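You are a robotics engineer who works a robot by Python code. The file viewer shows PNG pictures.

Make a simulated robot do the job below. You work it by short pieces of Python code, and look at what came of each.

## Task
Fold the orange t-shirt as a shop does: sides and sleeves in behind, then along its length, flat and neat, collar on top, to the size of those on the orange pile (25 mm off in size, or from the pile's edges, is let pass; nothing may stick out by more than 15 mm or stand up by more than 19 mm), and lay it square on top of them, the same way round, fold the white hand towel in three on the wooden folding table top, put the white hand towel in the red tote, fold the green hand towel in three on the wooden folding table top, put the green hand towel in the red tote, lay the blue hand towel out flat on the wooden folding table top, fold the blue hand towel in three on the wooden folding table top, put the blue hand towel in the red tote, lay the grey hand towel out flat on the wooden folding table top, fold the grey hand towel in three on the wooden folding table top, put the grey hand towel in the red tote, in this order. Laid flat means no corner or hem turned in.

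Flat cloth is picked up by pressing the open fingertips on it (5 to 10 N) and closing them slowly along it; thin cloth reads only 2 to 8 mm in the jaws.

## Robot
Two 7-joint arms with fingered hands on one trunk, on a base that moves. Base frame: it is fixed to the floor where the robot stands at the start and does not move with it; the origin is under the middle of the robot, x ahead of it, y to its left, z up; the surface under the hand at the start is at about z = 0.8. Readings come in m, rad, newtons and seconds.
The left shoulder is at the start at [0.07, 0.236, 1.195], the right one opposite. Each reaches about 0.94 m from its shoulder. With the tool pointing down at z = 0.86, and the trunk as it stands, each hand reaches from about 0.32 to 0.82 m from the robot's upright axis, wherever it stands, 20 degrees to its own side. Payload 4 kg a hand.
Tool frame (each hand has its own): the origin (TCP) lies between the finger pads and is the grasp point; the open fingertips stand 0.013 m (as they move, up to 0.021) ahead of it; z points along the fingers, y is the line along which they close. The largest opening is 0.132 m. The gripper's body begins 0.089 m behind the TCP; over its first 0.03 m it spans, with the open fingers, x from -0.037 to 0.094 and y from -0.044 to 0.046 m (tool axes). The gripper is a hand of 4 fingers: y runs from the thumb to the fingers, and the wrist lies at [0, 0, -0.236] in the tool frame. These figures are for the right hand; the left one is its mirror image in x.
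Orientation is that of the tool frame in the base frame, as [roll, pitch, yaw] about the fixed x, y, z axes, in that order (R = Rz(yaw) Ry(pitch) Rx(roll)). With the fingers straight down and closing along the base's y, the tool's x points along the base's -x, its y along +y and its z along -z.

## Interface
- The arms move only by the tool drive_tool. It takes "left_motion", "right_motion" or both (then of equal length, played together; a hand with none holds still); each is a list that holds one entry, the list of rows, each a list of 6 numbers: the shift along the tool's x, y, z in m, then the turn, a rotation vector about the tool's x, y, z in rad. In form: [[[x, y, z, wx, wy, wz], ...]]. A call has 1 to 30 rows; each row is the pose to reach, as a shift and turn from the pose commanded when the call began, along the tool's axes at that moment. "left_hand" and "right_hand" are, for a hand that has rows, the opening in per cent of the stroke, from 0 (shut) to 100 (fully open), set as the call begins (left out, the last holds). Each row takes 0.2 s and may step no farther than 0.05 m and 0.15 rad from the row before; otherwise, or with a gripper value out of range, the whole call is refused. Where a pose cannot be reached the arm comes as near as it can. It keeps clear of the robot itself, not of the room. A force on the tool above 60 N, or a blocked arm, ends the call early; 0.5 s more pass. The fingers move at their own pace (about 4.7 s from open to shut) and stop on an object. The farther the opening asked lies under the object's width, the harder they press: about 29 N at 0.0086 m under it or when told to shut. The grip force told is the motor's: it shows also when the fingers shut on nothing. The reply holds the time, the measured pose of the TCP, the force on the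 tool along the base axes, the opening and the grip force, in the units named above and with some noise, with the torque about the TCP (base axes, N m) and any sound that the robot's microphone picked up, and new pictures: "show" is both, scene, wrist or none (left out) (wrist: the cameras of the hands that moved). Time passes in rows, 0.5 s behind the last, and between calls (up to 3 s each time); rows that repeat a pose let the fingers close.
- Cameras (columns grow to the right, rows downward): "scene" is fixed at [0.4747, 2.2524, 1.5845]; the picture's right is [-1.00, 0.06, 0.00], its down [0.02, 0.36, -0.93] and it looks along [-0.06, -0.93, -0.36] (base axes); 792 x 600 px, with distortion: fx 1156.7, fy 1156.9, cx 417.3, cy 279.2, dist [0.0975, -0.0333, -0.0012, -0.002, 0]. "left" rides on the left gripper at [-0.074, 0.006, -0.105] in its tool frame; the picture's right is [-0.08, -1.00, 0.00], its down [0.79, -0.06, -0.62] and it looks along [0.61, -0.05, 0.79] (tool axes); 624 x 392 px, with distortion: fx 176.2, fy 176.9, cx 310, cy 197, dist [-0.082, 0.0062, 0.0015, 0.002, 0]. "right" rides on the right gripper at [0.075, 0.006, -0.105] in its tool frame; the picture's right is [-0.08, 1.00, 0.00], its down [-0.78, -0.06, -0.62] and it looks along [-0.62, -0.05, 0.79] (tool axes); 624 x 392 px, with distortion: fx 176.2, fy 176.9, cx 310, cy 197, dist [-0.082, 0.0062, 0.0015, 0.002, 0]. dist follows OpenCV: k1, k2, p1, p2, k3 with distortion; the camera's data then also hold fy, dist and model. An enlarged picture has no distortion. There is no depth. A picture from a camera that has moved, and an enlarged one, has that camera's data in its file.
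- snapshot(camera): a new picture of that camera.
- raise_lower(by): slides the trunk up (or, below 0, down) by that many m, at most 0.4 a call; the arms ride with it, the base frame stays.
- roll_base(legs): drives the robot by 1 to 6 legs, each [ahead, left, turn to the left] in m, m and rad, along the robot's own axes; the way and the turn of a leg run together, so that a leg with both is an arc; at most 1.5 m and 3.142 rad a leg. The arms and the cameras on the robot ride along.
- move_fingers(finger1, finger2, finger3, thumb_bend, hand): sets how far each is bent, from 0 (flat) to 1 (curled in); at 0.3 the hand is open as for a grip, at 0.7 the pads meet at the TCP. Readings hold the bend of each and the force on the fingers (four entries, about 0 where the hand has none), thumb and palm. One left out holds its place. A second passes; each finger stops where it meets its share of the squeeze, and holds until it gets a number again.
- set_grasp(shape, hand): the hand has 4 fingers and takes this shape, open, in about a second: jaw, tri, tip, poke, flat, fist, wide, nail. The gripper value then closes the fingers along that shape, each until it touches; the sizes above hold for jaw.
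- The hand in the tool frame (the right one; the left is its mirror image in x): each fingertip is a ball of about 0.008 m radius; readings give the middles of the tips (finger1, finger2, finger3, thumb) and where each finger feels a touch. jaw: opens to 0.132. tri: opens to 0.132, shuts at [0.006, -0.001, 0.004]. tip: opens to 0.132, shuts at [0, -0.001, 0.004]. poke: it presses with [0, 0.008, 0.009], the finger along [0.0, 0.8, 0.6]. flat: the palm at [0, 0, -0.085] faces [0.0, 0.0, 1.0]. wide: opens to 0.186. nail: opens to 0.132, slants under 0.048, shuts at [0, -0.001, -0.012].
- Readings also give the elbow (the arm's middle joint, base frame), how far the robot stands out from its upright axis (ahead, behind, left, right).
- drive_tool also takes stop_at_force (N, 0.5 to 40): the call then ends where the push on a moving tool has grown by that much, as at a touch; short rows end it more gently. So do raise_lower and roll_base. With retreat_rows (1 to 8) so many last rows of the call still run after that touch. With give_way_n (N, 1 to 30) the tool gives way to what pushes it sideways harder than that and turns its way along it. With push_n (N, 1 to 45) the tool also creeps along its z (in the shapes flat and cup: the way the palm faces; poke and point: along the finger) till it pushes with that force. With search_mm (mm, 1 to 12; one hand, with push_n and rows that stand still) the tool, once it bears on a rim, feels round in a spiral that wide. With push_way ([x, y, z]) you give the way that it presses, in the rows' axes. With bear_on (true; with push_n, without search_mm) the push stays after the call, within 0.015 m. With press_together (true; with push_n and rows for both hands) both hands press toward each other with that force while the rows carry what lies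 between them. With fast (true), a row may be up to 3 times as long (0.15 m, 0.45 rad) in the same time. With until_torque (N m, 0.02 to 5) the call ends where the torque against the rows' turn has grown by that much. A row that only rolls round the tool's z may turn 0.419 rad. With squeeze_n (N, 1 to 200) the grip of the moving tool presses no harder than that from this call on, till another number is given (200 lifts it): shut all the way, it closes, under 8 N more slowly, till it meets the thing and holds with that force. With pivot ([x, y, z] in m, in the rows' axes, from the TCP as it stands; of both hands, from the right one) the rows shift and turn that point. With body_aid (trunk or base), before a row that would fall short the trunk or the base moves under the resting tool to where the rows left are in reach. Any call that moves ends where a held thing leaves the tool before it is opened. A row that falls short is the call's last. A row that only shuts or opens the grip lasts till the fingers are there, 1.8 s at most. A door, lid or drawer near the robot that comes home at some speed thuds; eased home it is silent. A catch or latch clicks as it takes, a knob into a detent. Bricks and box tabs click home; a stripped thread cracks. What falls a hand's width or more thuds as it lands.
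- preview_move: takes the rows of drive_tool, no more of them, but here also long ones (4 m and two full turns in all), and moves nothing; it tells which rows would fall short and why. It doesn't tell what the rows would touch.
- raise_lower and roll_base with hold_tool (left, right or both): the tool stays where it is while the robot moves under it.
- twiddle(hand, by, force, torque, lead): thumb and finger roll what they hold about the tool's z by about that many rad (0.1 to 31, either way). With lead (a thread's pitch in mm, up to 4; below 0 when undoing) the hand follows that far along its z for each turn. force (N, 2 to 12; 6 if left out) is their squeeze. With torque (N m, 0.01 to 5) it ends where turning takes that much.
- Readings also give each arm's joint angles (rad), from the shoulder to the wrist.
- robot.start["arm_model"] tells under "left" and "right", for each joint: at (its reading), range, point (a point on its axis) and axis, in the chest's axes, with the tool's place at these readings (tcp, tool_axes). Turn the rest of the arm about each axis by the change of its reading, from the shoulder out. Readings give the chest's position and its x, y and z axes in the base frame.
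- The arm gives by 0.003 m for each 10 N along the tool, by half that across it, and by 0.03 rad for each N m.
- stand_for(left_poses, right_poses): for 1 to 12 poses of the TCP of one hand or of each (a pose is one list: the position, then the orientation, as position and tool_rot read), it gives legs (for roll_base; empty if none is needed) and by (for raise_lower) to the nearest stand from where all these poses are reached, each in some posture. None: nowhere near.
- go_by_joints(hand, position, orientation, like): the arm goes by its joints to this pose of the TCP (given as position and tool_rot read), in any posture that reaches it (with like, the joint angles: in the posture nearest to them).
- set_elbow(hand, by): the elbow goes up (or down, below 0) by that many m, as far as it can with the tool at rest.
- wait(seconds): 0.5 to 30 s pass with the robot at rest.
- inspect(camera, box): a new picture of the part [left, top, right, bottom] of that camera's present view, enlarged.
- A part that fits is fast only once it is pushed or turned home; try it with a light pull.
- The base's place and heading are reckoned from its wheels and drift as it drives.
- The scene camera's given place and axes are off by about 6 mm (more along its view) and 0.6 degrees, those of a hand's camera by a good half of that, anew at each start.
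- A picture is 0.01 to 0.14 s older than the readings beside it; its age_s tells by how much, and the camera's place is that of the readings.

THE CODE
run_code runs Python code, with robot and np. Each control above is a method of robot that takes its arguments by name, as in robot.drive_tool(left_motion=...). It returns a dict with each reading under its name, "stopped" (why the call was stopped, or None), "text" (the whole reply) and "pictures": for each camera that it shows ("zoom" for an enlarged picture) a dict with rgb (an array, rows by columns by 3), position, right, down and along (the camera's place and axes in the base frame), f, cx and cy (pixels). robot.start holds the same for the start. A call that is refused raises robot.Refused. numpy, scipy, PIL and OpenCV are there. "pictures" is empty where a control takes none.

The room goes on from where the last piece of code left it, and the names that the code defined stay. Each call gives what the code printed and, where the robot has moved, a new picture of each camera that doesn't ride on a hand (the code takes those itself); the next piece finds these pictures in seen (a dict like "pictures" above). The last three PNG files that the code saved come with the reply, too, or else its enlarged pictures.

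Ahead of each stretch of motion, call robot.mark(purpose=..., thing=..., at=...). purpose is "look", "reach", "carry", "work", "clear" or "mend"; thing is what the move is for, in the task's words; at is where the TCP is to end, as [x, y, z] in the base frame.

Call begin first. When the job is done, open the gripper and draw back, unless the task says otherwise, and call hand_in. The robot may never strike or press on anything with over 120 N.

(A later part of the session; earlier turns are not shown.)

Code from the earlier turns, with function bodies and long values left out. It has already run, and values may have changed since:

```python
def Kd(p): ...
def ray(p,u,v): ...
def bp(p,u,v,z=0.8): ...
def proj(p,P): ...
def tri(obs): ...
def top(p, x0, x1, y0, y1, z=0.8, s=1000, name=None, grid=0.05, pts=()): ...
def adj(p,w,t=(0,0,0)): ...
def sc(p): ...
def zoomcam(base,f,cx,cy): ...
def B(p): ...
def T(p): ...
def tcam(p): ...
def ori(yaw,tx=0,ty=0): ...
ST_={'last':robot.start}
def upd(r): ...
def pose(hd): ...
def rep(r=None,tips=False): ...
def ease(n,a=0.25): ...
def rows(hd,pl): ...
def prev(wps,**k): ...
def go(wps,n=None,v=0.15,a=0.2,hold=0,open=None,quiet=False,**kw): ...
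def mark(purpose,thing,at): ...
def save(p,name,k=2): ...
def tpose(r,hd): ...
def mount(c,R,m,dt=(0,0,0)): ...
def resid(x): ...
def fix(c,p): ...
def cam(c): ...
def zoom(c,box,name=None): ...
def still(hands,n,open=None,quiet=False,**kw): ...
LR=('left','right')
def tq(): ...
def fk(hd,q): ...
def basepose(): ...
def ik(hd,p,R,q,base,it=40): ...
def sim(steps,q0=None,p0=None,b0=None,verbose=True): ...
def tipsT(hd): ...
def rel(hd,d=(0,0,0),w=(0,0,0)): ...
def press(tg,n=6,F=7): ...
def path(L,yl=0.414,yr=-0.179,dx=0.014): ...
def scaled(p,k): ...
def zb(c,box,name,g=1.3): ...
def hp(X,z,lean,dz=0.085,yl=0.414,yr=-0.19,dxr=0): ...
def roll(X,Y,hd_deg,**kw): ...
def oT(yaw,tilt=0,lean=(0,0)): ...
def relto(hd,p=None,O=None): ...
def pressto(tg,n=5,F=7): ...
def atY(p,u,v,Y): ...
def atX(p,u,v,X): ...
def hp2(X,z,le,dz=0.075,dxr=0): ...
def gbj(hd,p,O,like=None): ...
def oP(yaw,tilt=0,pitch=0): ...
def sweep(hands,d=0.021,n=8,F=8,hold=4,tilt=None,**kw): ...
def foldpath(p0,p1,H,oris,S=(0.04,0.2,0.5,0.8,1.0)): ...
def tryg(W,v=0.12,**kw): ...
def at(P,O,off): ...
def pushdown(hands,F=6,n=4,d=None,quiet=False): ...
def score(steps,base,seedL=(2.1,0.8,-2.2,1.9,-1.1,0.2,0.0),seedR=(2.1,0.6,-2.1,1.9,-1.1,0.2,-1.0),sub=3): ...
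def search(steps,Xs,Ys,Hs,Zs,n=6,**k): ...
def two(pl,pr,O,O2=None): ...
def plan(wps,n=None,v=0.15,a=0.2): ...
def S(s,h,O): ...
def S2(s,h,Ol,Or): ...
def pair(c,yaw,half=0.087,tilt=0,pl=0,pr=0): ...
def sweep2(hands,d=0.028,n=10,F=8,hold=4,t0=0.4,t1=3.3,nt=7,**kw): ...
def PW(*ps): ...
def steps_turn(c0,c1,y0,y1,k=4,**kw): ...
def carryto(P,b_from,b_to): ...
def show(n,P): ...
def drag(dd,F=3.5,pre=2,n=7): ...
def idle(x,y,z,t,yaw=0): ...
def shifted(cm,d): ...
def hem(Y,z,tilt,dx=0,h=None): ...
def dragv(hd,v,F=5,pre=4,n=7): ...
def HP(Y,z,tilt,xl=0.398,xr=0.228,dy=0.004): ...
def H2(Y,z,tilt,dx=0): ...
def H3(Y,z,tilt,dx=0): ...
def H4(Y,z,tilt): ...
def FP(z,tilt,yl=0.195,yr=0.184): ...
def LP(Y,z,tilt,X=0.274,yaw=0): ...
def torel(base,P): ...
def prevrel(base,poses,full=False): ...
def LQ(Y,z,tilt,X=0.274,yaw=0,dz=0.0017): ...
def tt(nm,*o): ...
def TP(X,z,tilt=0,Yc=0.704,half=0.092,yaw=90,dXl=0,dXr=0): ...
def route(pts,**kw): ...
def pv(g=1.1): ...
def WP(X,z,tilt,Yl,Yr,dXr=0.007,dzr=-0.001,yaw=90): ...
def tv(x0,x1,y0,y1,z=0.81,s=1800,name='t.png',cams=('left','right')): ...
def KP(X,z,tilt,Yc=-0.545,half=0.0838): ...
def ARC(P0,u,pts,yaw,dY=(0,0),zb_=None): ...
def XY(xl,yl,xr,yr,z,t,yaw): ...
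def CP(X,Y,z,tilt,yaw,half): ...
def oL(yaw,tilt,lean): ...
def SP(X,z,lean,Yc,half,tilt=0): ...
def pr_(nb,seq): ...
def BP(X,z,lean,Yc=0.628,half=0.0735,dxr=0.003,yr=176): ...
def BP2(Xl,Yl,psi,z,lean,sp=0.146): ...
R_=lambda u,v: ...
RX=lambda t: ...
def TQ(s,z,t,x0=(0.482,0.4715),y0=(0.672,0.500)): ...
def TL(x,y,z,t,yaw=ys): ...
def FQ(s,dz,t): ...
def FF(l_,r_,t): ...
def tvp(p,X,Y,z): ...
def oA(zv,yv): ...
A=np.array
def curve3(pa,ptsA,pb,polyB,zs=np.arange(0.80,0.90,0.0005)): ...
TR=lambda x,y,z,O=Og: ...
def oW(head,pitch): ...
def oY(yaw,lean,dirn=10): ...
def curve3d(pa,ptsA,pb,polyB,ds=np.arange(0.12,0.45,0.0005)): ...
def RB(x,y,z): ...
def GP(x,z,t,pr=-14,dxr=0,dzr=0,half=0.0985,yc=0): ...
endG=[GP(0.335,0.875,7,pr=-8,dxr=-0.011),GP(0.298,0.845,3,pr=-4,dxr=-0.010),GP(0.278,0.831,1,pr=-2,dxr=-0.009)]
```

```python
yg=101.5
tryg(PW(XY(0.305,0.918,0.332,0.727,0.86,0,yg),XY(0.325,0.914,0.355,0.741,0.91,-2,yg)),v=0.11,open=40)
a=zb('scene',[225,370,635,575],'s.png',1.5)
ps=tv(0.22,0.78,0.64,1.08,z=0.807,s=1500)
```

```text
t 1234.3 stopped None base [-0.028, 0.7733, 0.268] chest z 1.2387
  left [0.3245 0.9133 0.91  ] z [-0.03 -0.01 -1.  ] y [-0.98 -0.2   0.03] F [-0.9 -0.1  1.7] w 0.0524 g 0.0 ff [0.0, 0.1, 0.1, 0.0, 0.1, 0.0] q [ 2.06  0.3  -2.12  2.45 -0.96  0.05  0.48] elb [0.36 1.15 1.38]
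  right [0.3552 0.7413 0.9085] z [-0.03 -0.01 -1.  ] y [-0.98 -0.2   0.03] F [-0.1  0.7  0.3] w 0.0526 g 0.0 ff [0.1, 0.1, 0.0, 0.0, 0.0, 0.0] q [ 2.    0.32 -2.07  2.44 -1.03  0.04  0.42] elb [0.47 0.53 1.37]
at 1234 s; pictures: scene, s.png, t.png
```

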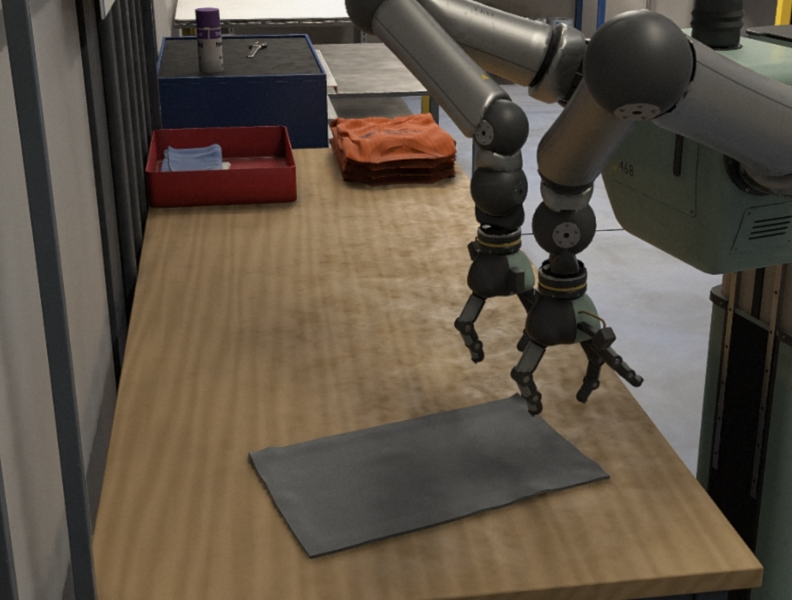

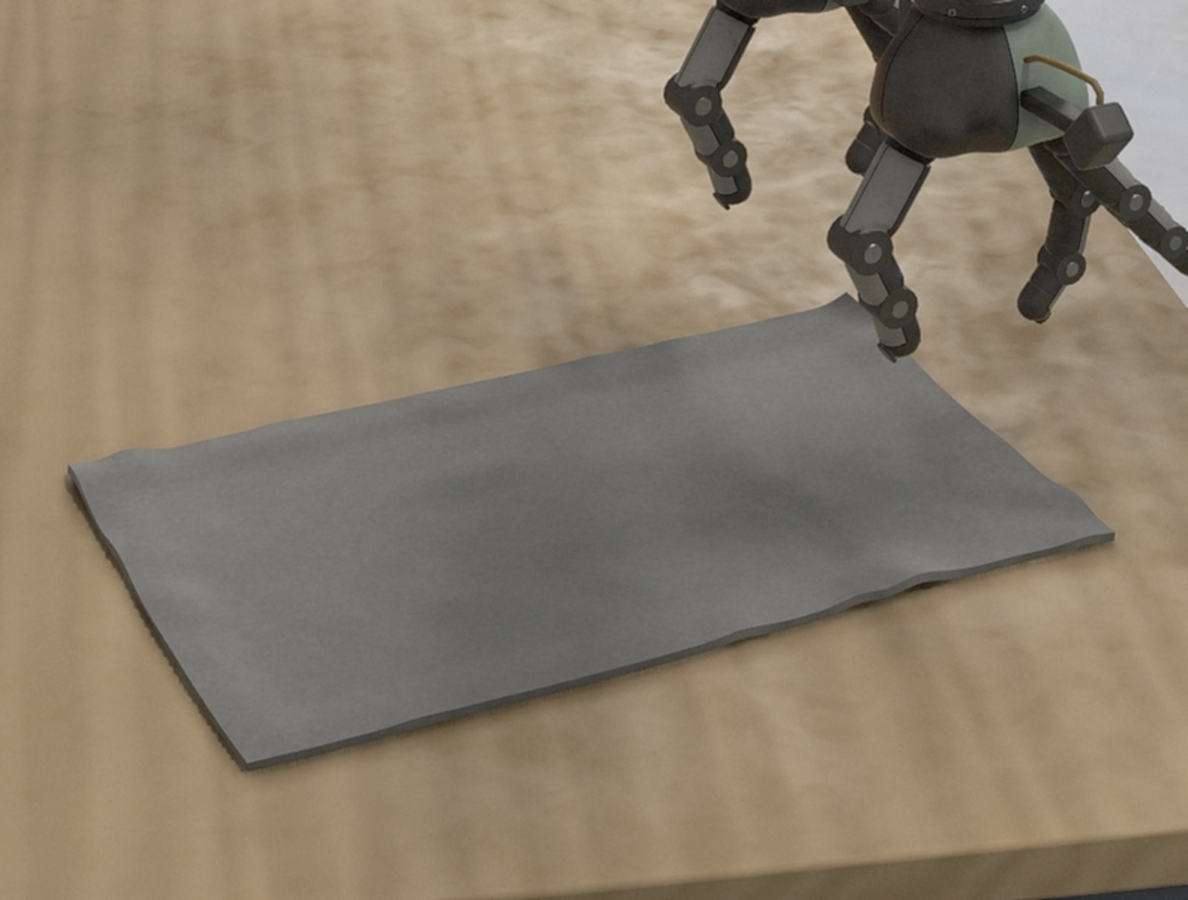

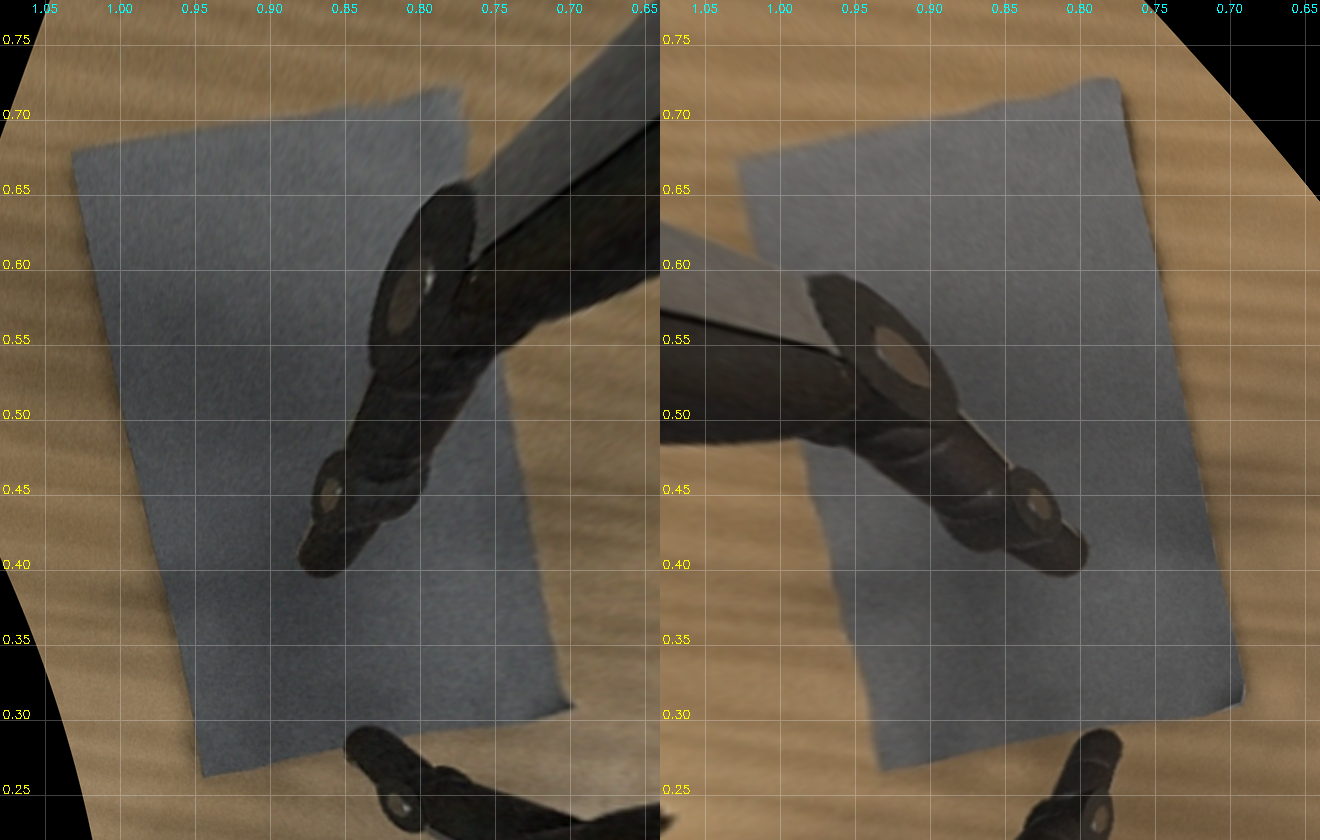

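```python
yg=101
Pp={'left':(A([0.292,0.908,0.821]),oP(yg,2.0)),'right':(A([0.321,0.735,0.8195]),oP(yg,1.2))}
mark('reach','grey hand towel',(0.306,0.821,0.82))
tryg(PW(XY(0.298,0.909,0.327,0.736,0.85,1,yg),Pp),v=0.10,quiet=True)
mark('work','grey hand towel',(0.333,0.826,0.817))
pressto({h:(None,Pp[h][1]) for h in LR},5,7)
print(tipsT('left').round(4),tipsT('right').round(4))
l,r=pv(1.3)
```

```text
t 1237.5 stopped None base [-0.028, 0.7733, 0.268] chest z 1.2377
  left [0.2919 0.9085 0.8167] z [ 0.04  0.01 -1.  ] y [-0.98 -0.19 -0.04] F [-0.8 -0.7  3.6] w 0.0526 g 0.1 ff [0.1, 1.0, 0.1, 0.0, 0.0, 0.0] q [ 1.8   0.13 -2.27  2.42 -0.95 -0.34  0.55] elb [0.4 1.1 1.3]
  right [0.3205 0.7354 0.814 ] z [ 0.02  0.01 -1.  ] y [-0.98 -0.19 -0.02] F [-0.6 -0.   4.6] w 0.0524 g 0.0 ff [0.0, 0.9, 0.0, 0.0, 0.1, 0.0] q [ 1.75  0.18 -2.23  2.41 -1.   -0.35  0.49] elb [0.49 0.58 1.28]
   left tool torque [ 0.16  0.   -0.03] tool F [ 0.6  0.8 -3.6]
   right tool torque [0.13 0.05 0.02] tool F [-0.1  0.5 -4.6]
[[0.1886 0.9119 0.8247]
 [0.2585 0.9032 0.8102]
 [0.1947 0.8664 0.8242]
 [0.3266 0.9151 0.8153]] [[0.2235 0.6931 0.8251]
 [0.2872 0.7282 0.8085]
 [0.2152 0.738  0.8249]
 [0.3557 0.7425 0.8113]]
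at 1237 s; pictures: scene, lr.png
```

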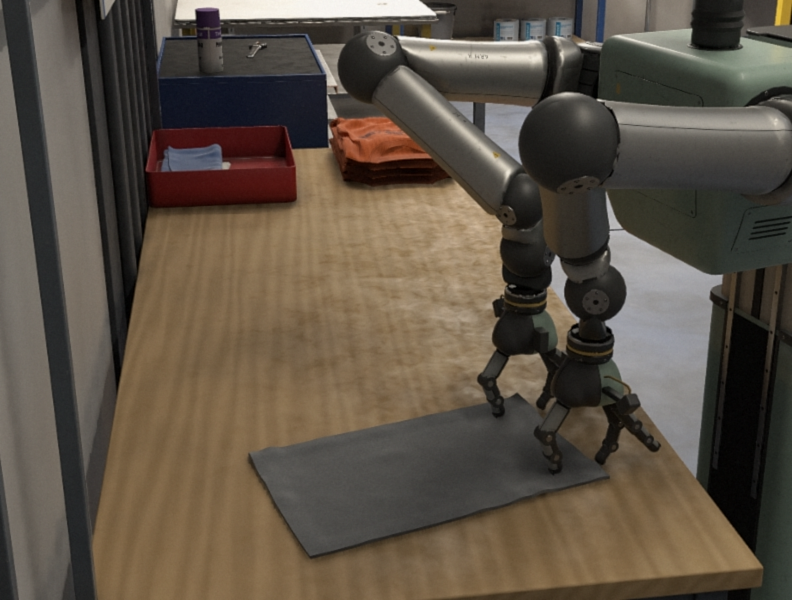

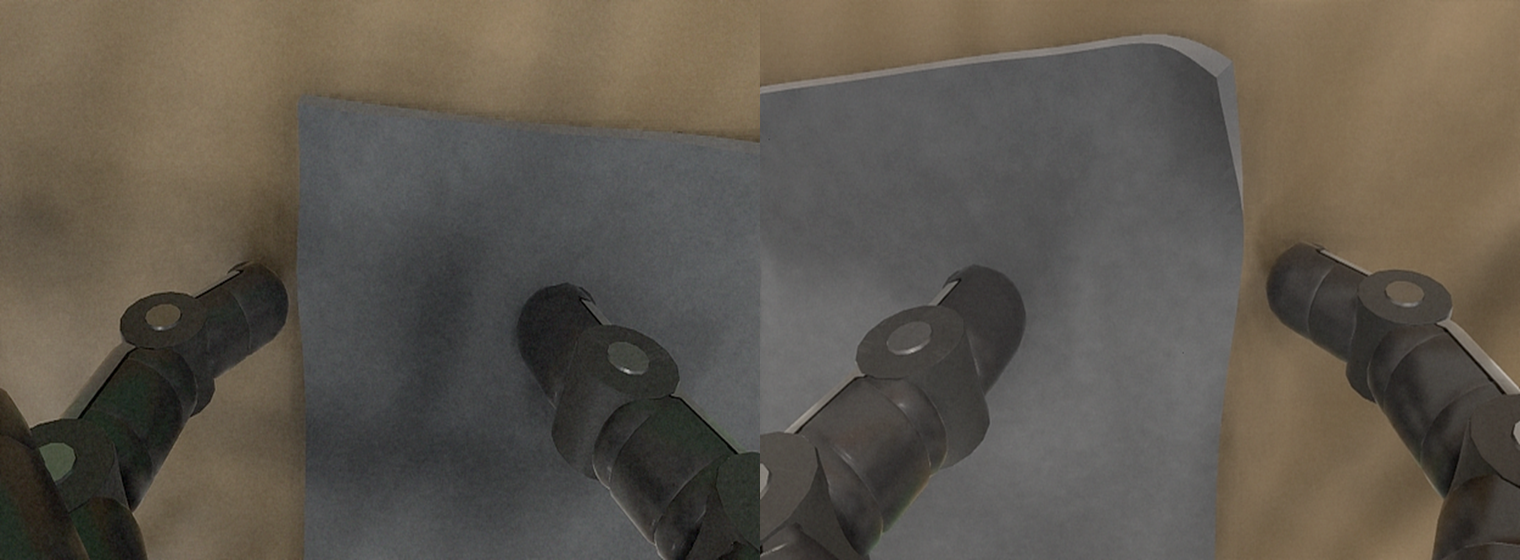

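```python
r_=pressto({h:(None,Pp[h][1]) for h in LR},2,7)
sweep2(LR,d=0.027,n=10,F=6.5,hold=4,t0={'left':0.2,'right':0.4},t1={'left':2.2,'right':2.6})
l,r=pv(1.3)
```

```text
t 1238.0 stopped None base [-0.028, 0.7733, 0.268] chest z 1.2379
  left [0.2916 0.9084 0.8163] z [ 0.03 -0.   -1.  ] y [-0.98 -0.19 -0.03] F [-0.8 -1.   6.1] w 0.0524 g 0.1 ff [0.1, 1.0, 0.0, 0.0, 0.0, 0.1] q [ 1.8   0.14 -2.28  2.42 -0.94 -0.35  0.54] elb [0.4 1.1 1.3]
  right [0.3202 0.7355 0.8139] z [ 0.02  0.01 -1.  ] y [-0.98 -0.19 -0.02] F [-0.4 -1.   5.8] w 0.0526 g 0.1 ff [0.0, 1.2, 0.0, 0.0, 0.1, 0.0] q [ 1.75  0.18 -2.23  2.41 -1.   -0.35  0.5 ] elb [0.49 0.58 1.28]
   left tool torque [ 0.29 -0.05  0.  ] tool F [ 0.9  0.8 -6.1]
   right tool torque [0.13 0.08 0.02] tool F [ 0.8  0.4 -5.8]
t 1241.3 stopped None base [-0.0279, 0.7734, 0.268] chest z 1.2376
  left [0.3187 0.9138 0.8174] z [ 0.07  0.01 -1.  ] y [-0.98 -0.19 -0.07] F [ 0.1 -0.6  4.4] w 0.0007 g 29.6 ff [0.0, 0.0, 0.0, 0.1, 0.0, 0.0] q [ 1.82  0.16 -2.28  2.38 -0.95 -0.34  0.49] elb [0.4  1.11 1.3 ]
    tips [[-0.0228, 0.0989, -0.0089], [-0.0009, 0.0111, 0.0062], [0.0231, 0.1005, -0.0103], [0.0002, -0.009, 0.0029]] [0.05, 0.68, 0.04, 0.7]
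  right [0.3483 0.7411 0.814 ] z [ 0.07  0.01 -1.  ] y [-0.98 -0.19 -0.07] F [0.6 1.3 4.3] w 0.0029 g 28.7 ff [0.0, 0.0, 0.0, 0.0, 0.0, 0.1] q [ 1.77  0.19 -2.24  2.37 -1.01 -0.35  0.45] elb [0.49 0.57 1.29]
    tips [[0.0233, 0.0953, -0.0054], [0.0003, 0.0103, 0.0045], [-0.0237, 0.0962, -0.0056], [-0.0009, -0.0086, 0.0028]] [0.09, 0.69, 0.08, 0.7]
at 1242 s; pictures: scene, lr.png
```

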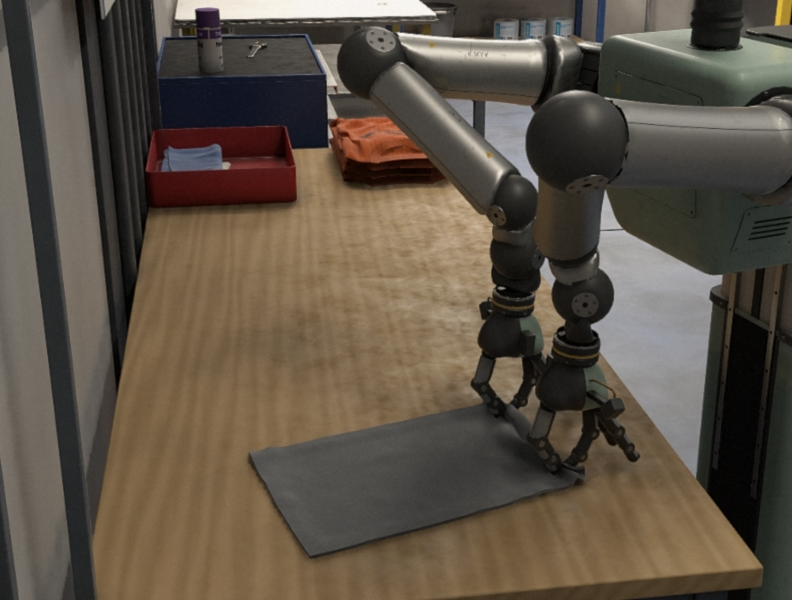

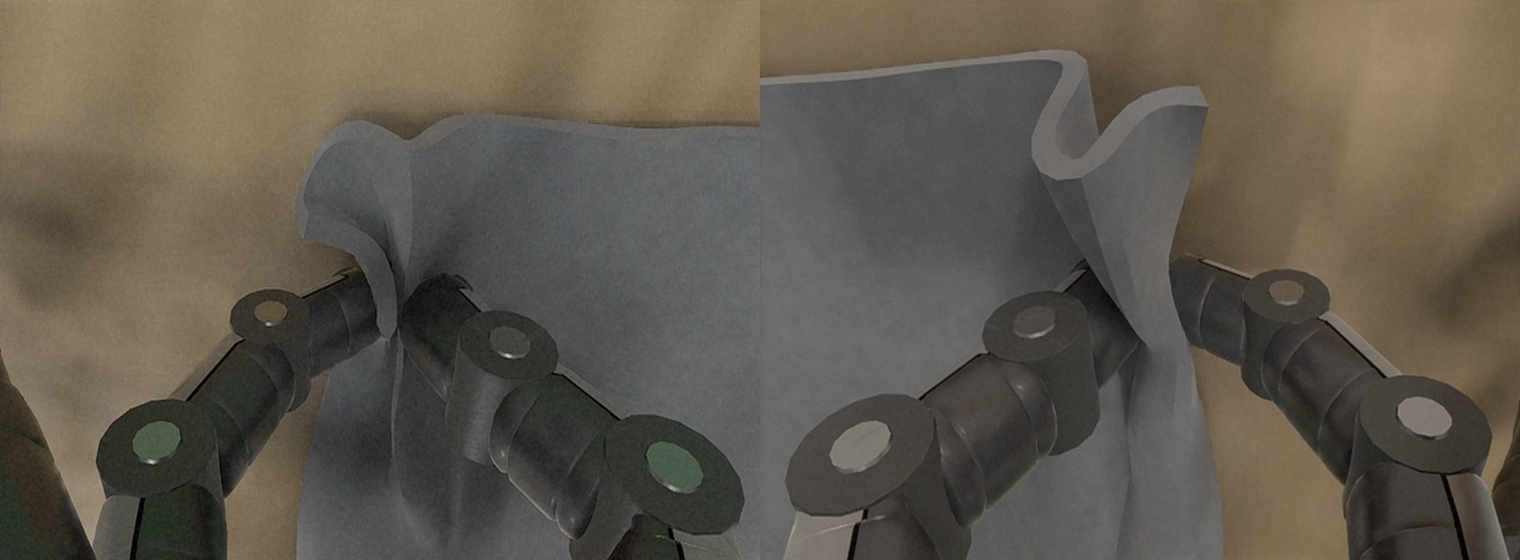

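```python
P0={h:pose(h)[0] for h in LR};u=(0.979,0.204)
arc=ARC(P0,u,[(0.002,0.826,4),(0.014,0.848,2),(0.046,0.879,-4),(0.084,0.888,-11),(0.118,0.866,-16),(0.142,0.843,-18),(0.163,0.832,-18)],yg)
mark('work','grey hand towel',tuple(((arc[-1]['left'][0]+arc[-1]['right'][0])/2).round(3)))
tryg(PW(*arc),v=0.10)
a=zb('scene',[235,400,525,570],'s.png',1.5)
ps=tv(0.36,0.76,0.68,1.08,z=0.812,s=1650)
```

```text
t 1245.2 stopped None base [-0.028, 0.7733, 0.268] chest z 1.2373
  left [0.4778 0.9467 0.8312] z [-0.3  -0.06 -0.95] y [-0.93 -0.18  0.31] F [-1.1 -1.4  1.7] w 0.0007 g 29.1 ff [0.0, 0.1, 0.0, 0.1, 0.0, 0.0] q [ 1.76  0.26 -2.21  1.6  -1.05  0.47 -0.24] elb [0.39 1.14 1.28]
  right [0.5075 0.7732 0.8288] z [-0.3  -0.06 -0.95] y [-0.93 -0.18  0.31] F [-0.6  1.4  0.3] w 0.0031 g 28.9 ff [0.1, 0.0, 0.0, 0.0, 0.0, 0.0] q [ 1.78  0.2  -2.26  1.59 -1.    0.5  -0.23] elb [0.49 0.57 1.29]
at 1245 s; pictures: scene, s.png, t.png
```

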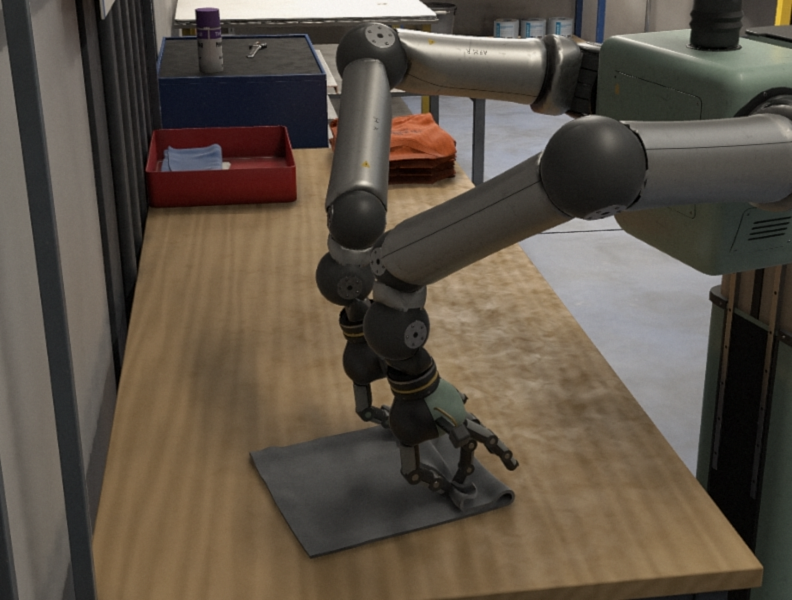

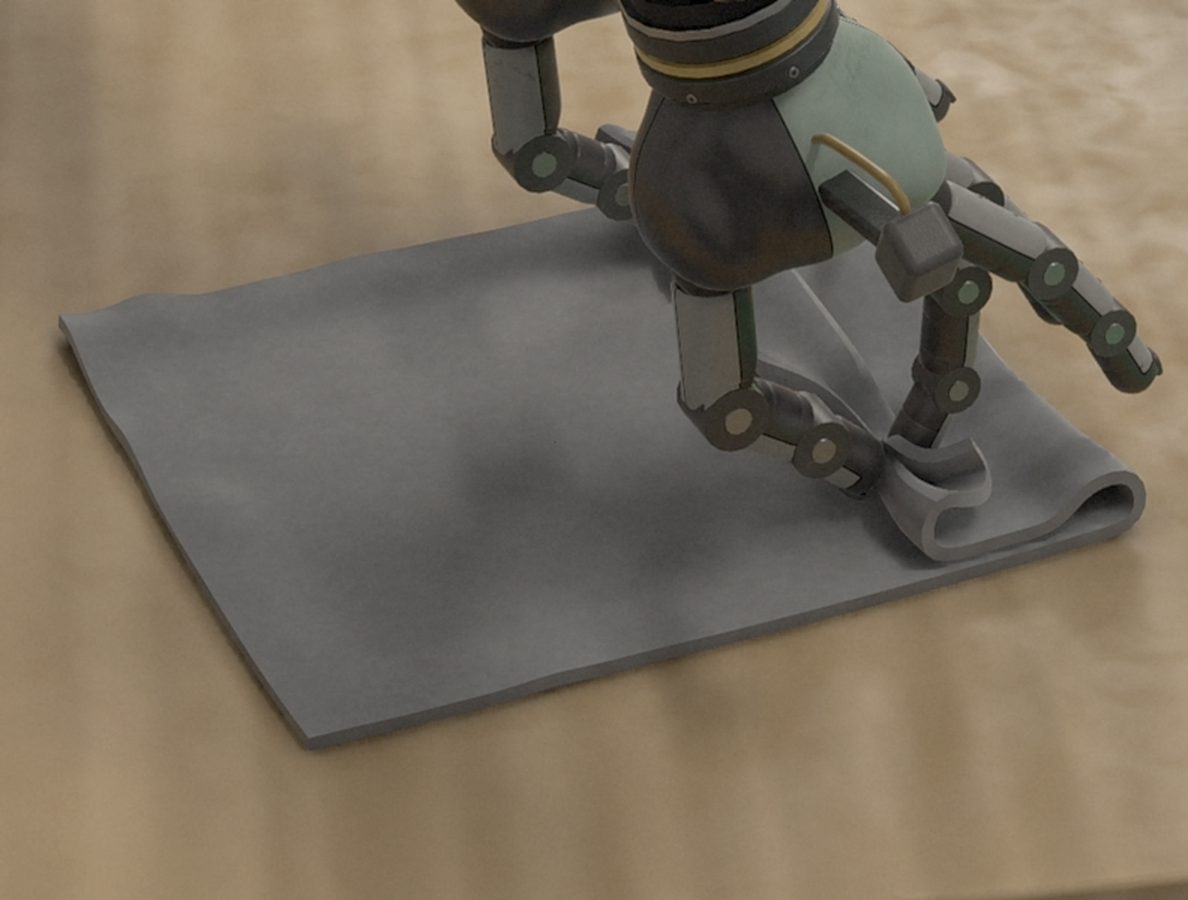

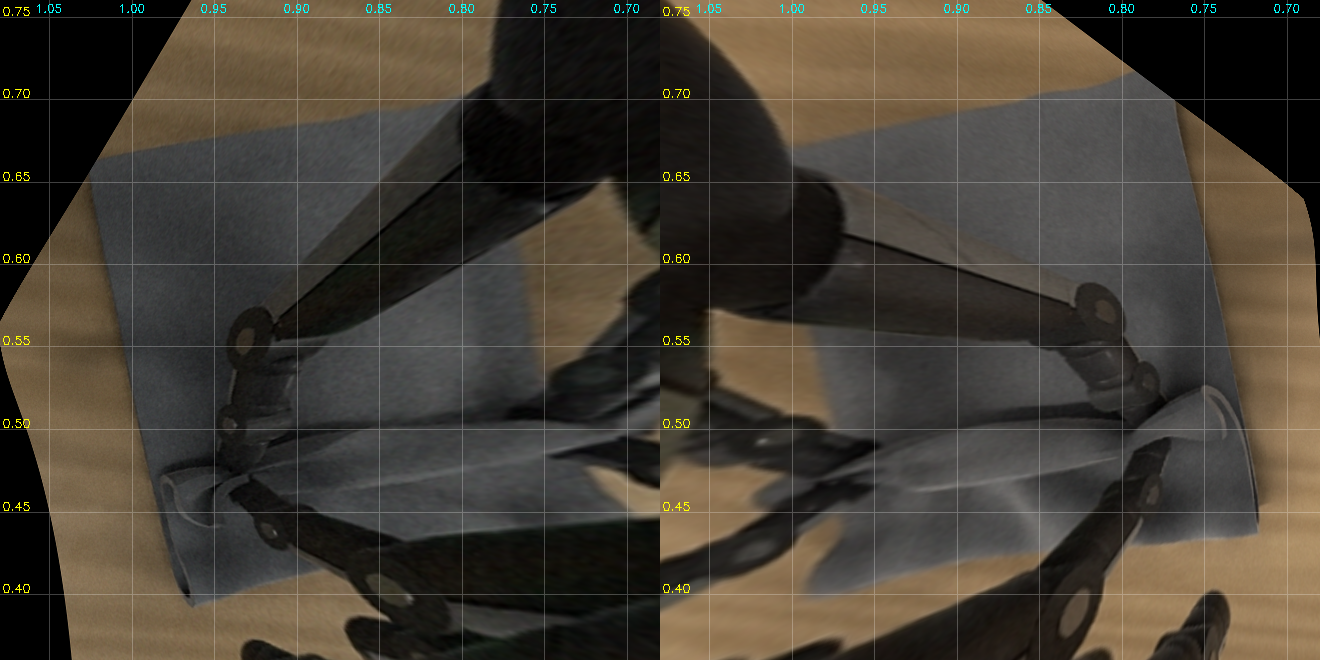

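```python
rel_=ARC(P0,u,[(0.181,0.8325,-14),(0.184,0.8325,-5)],yg)
go(PW(rel_[0]),n=3,quiet=True)
mark('clear','grey hand towel',(0.513,0.865,0.832))
go(PW(rel_[1]),n=3,hold=2,open=45)
a=zb('scene',[330,410,530,550],'s.png',1.5)
ps=tv(0.37,0.62,0.68,1.04,z=0.815,s=1900)
print(tipsT('left').round(4),tipsT('right').round(4))
```

```text
t 1247.4 stopped None base [-0.028, 0.7733, 0.268] chest z 1.2378
  left [0.4988 0.9513 0.8324] z [-0.08 -0.01 -1.  ] y [-0.98 -0.19  0.08] F [-0.8 -0.4  2. ] w 0.0603 g 0.0 ff [0.0, 0.0, 0.1, 0.0, 0.0, 0.0] q [ 1.8   0.3  -2.2   1.75 -1.    0.2  -0.14] elb [0.38 1.15 1.3 ]
  right [0.5286 0.7786 0.8303] z [-0.09 -0.01 -1.  ] y [-0.98 -0.19  0.09] F [-0.4  0.4  0.5] w 0.0598 g 0.1 ff [0.0, 0.0, 0.1, 0.1, 0.1, 0.0] q [ 1.8   0.27 -2.2   1.74 -0.99  0.21 -0.16] elb [0.49 0.55 1.3 ]
[[0.3997 0.9554 0.8486]
 [0.4612 0.9442 0.8308]
 [0.4049 0.9092 0.8503]
 [0.5365 0.959  0.8254]] [[0.4345 0.737  0.8515]
 [0.4913 0.7704 0.8289]
 [0.4244 0.7815 0.8509]
 [0.5673 0.7866 0.8222]]
at 1248 s; pictures: scene, s.png, t.png
```

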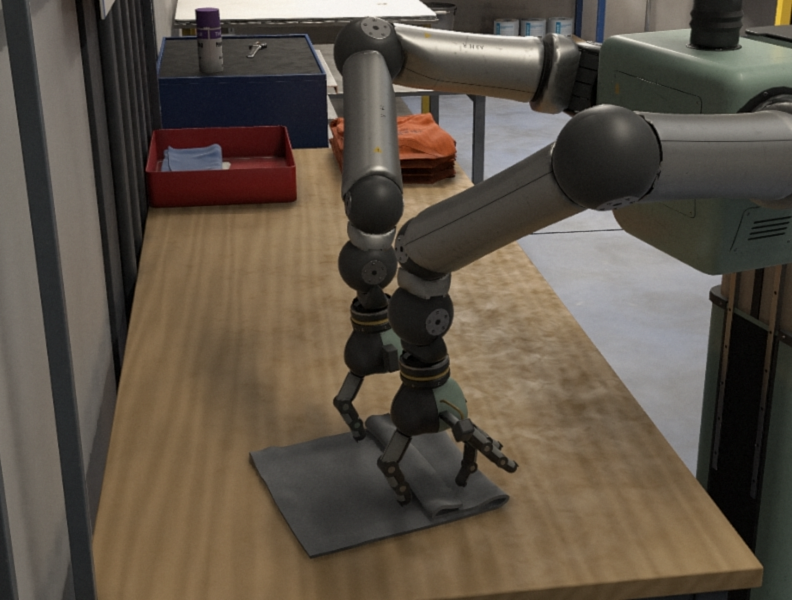

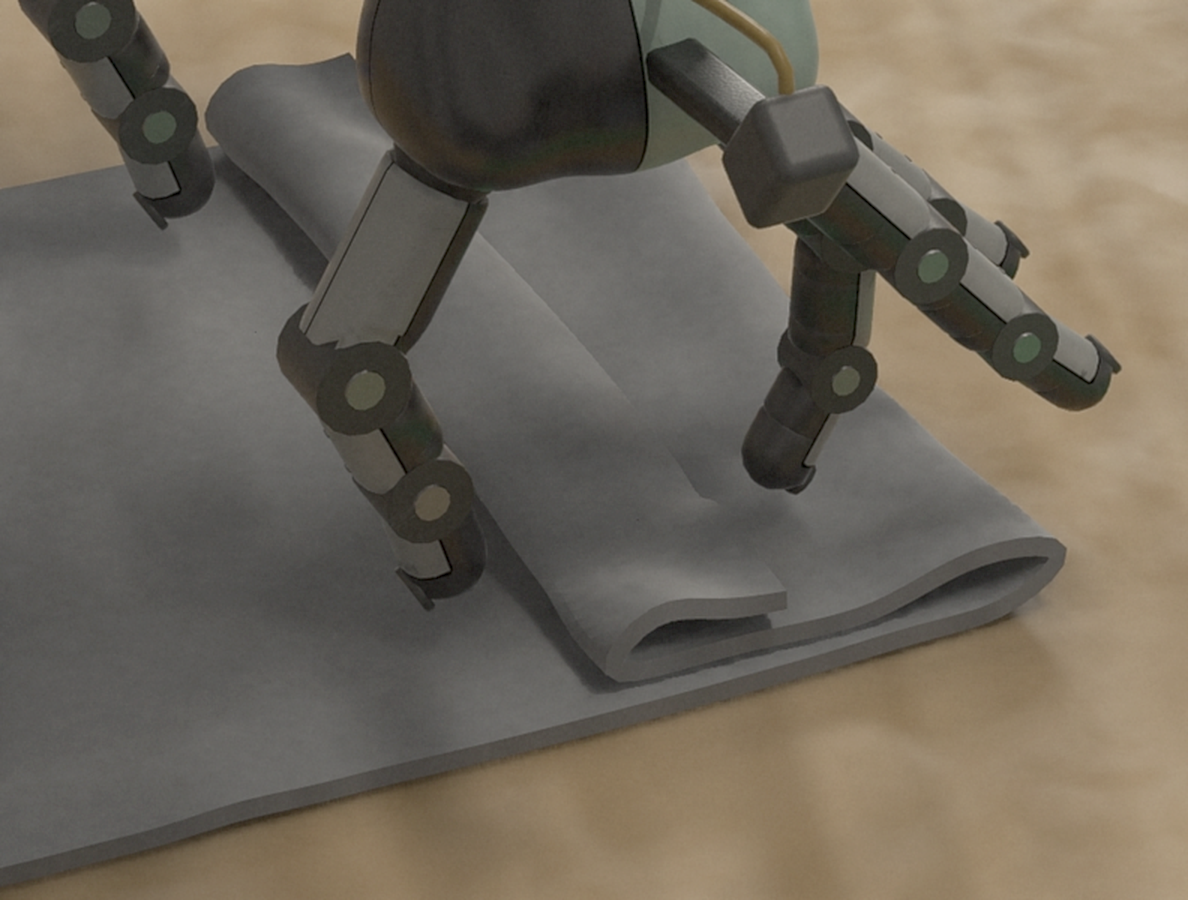

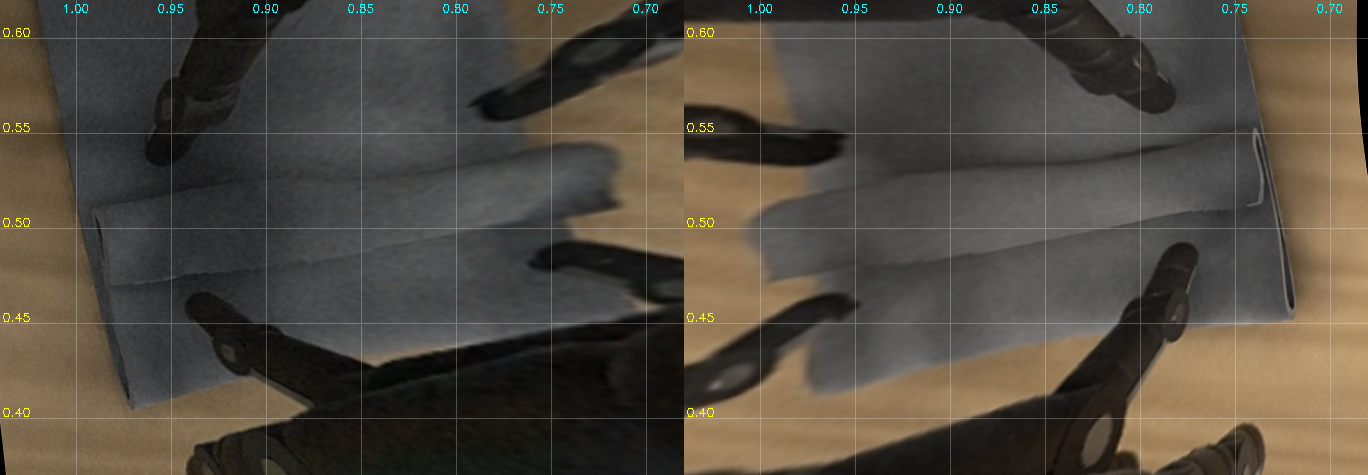

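```python
F0={h:tipsT(h)[1].copy() for h in LR};fo={h:A(ST_['last'][h+'_fingertips'][1]) for h in LR}
def FQ(s,z,t): return {h:at([F0[h][0]+u[0]*s,F0[h][1]+u[1]*s,z-0.0022*i],oP(yg,t),fo[h]) for i,h in enumerate(LR)}
mark('work','grey hand towel',(0.59,0.88,0.835))
tryg(PW(FQ(0.003,0.8235,-1),FQ(0.02,0.8228,0),FQ(0.042,0.8235,0)),v=0.05,a=0.3)
a=zb('scene',[310,410,530,560],'s.png',1.5)
ps=tv(0.37,0.64,0.68,1.04,z=0.815,s=1900)
```

```text
t 1249.5 stopped None base [-0.028, 0.7733, 0.268] chest z 1.2378
  left [0.5397 0.9603 0.8278] z [-0. -0. -1.] y [-0.98 -0.19  0.01] F [-1.1 -0.3  1.9] w 0.0598 g 0.1 ff [0.0, 0.0, 0.0, 0.0, 0.0, 0.1] q [ 1.78  0.29 -2.2   1.66 -0.98  0.16 -0.2 ] elb [0.38 1.15 1.29]
  right [0.5684 0.7871 0.8262] z [-0. -0. -1.] y [-0.98 -0.19  0.  ] F [-0.3  0.3  0.4] w 0.0596 g 0.0 ff [0.0, 0.0, 0.0, 0.0, 0.0, 0.1] q [ 1.78  0.24 -2.21  1.65 -0.98  0.16 -0.2 ] elb [0.49 0.56 1.29]
at 1250 s; pictures: scene, s.png, t.png
```

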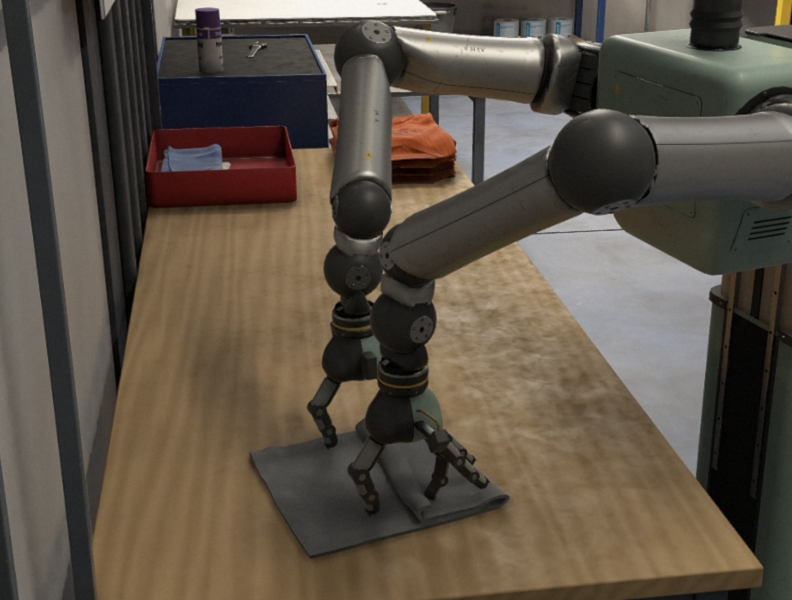

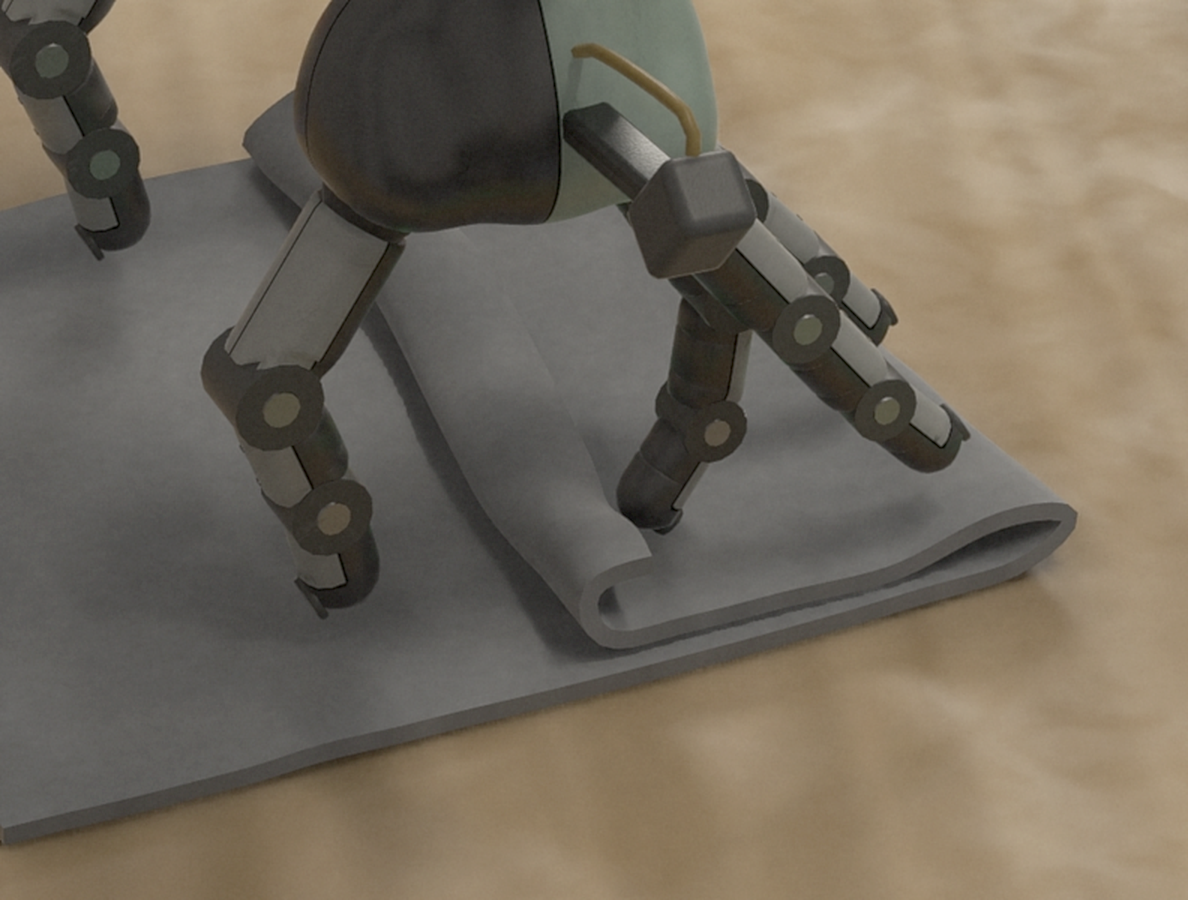

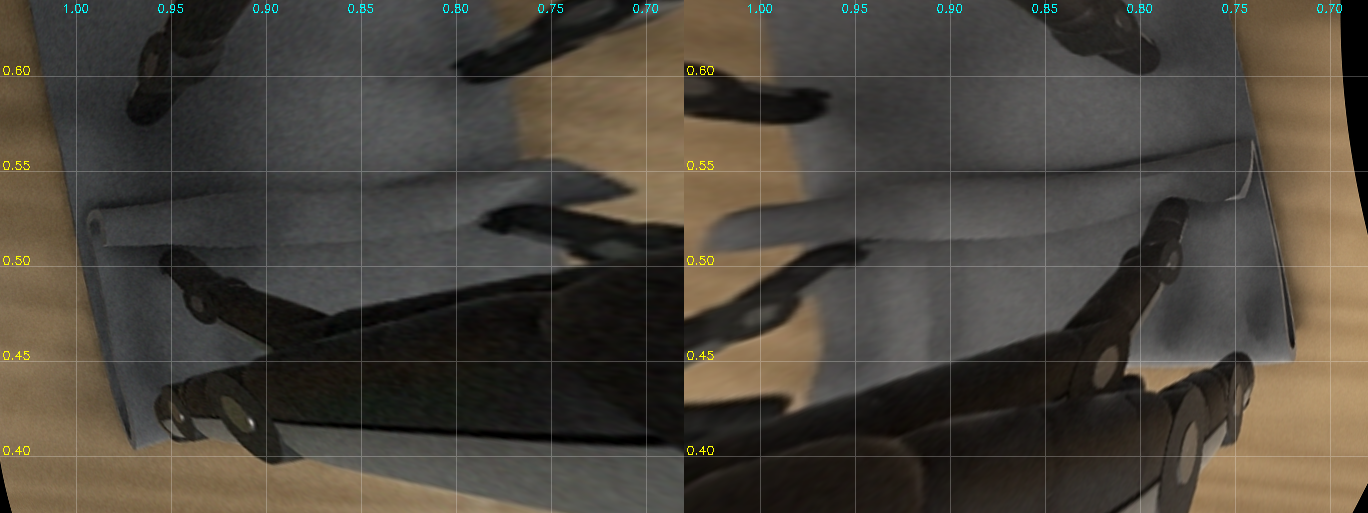

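```python
tryg(PW(FQ(0.06,0.8245,0),FQ(0.078,0.826,0),FQ(0.092,0.829,0)),v=0.05,a=0.3)
a=zb('scene',[235,410,530,570],'s.png',1.5)
ps=tv(0.37,0.76,0.68,1.08,z=0.81,s=1650)
```

```text
t 1251.5 stopped None base [-0.028, 0.7733, 0.268] chest z 1.238
  left [0.5883 0.9701 0.8338] z [ 0. -0. -1.] y [-0.98 -0.19 -0.  ] F [-0.7 -0.5  2. ] w 0.0598 g 0.0 ff [0.1, 0.0, 0.0, 0.0, 0.0, 0.1] q [ 1.76  0.25 -2.18  1.46 -1.02  0.23 -0.33] elb [0.39 1.14 1.28]
  right [0.6194 0.7972 0.8319] z [ 0. -0. -1.] y [-0.98 -0.19 -0.  ] F [-0.1  0.4  0.2] w 0.0596 g 0.1 ff [0.0, 0.0, 0.0, 0.1, 0.0, 0.1] q [ 1.77  0.18 -2.22  1.44 -0.98  0.27 -0.32] elb [0.49 0.58 1.29]
at 1251 s; pictures: scene, s.png, t.png
```

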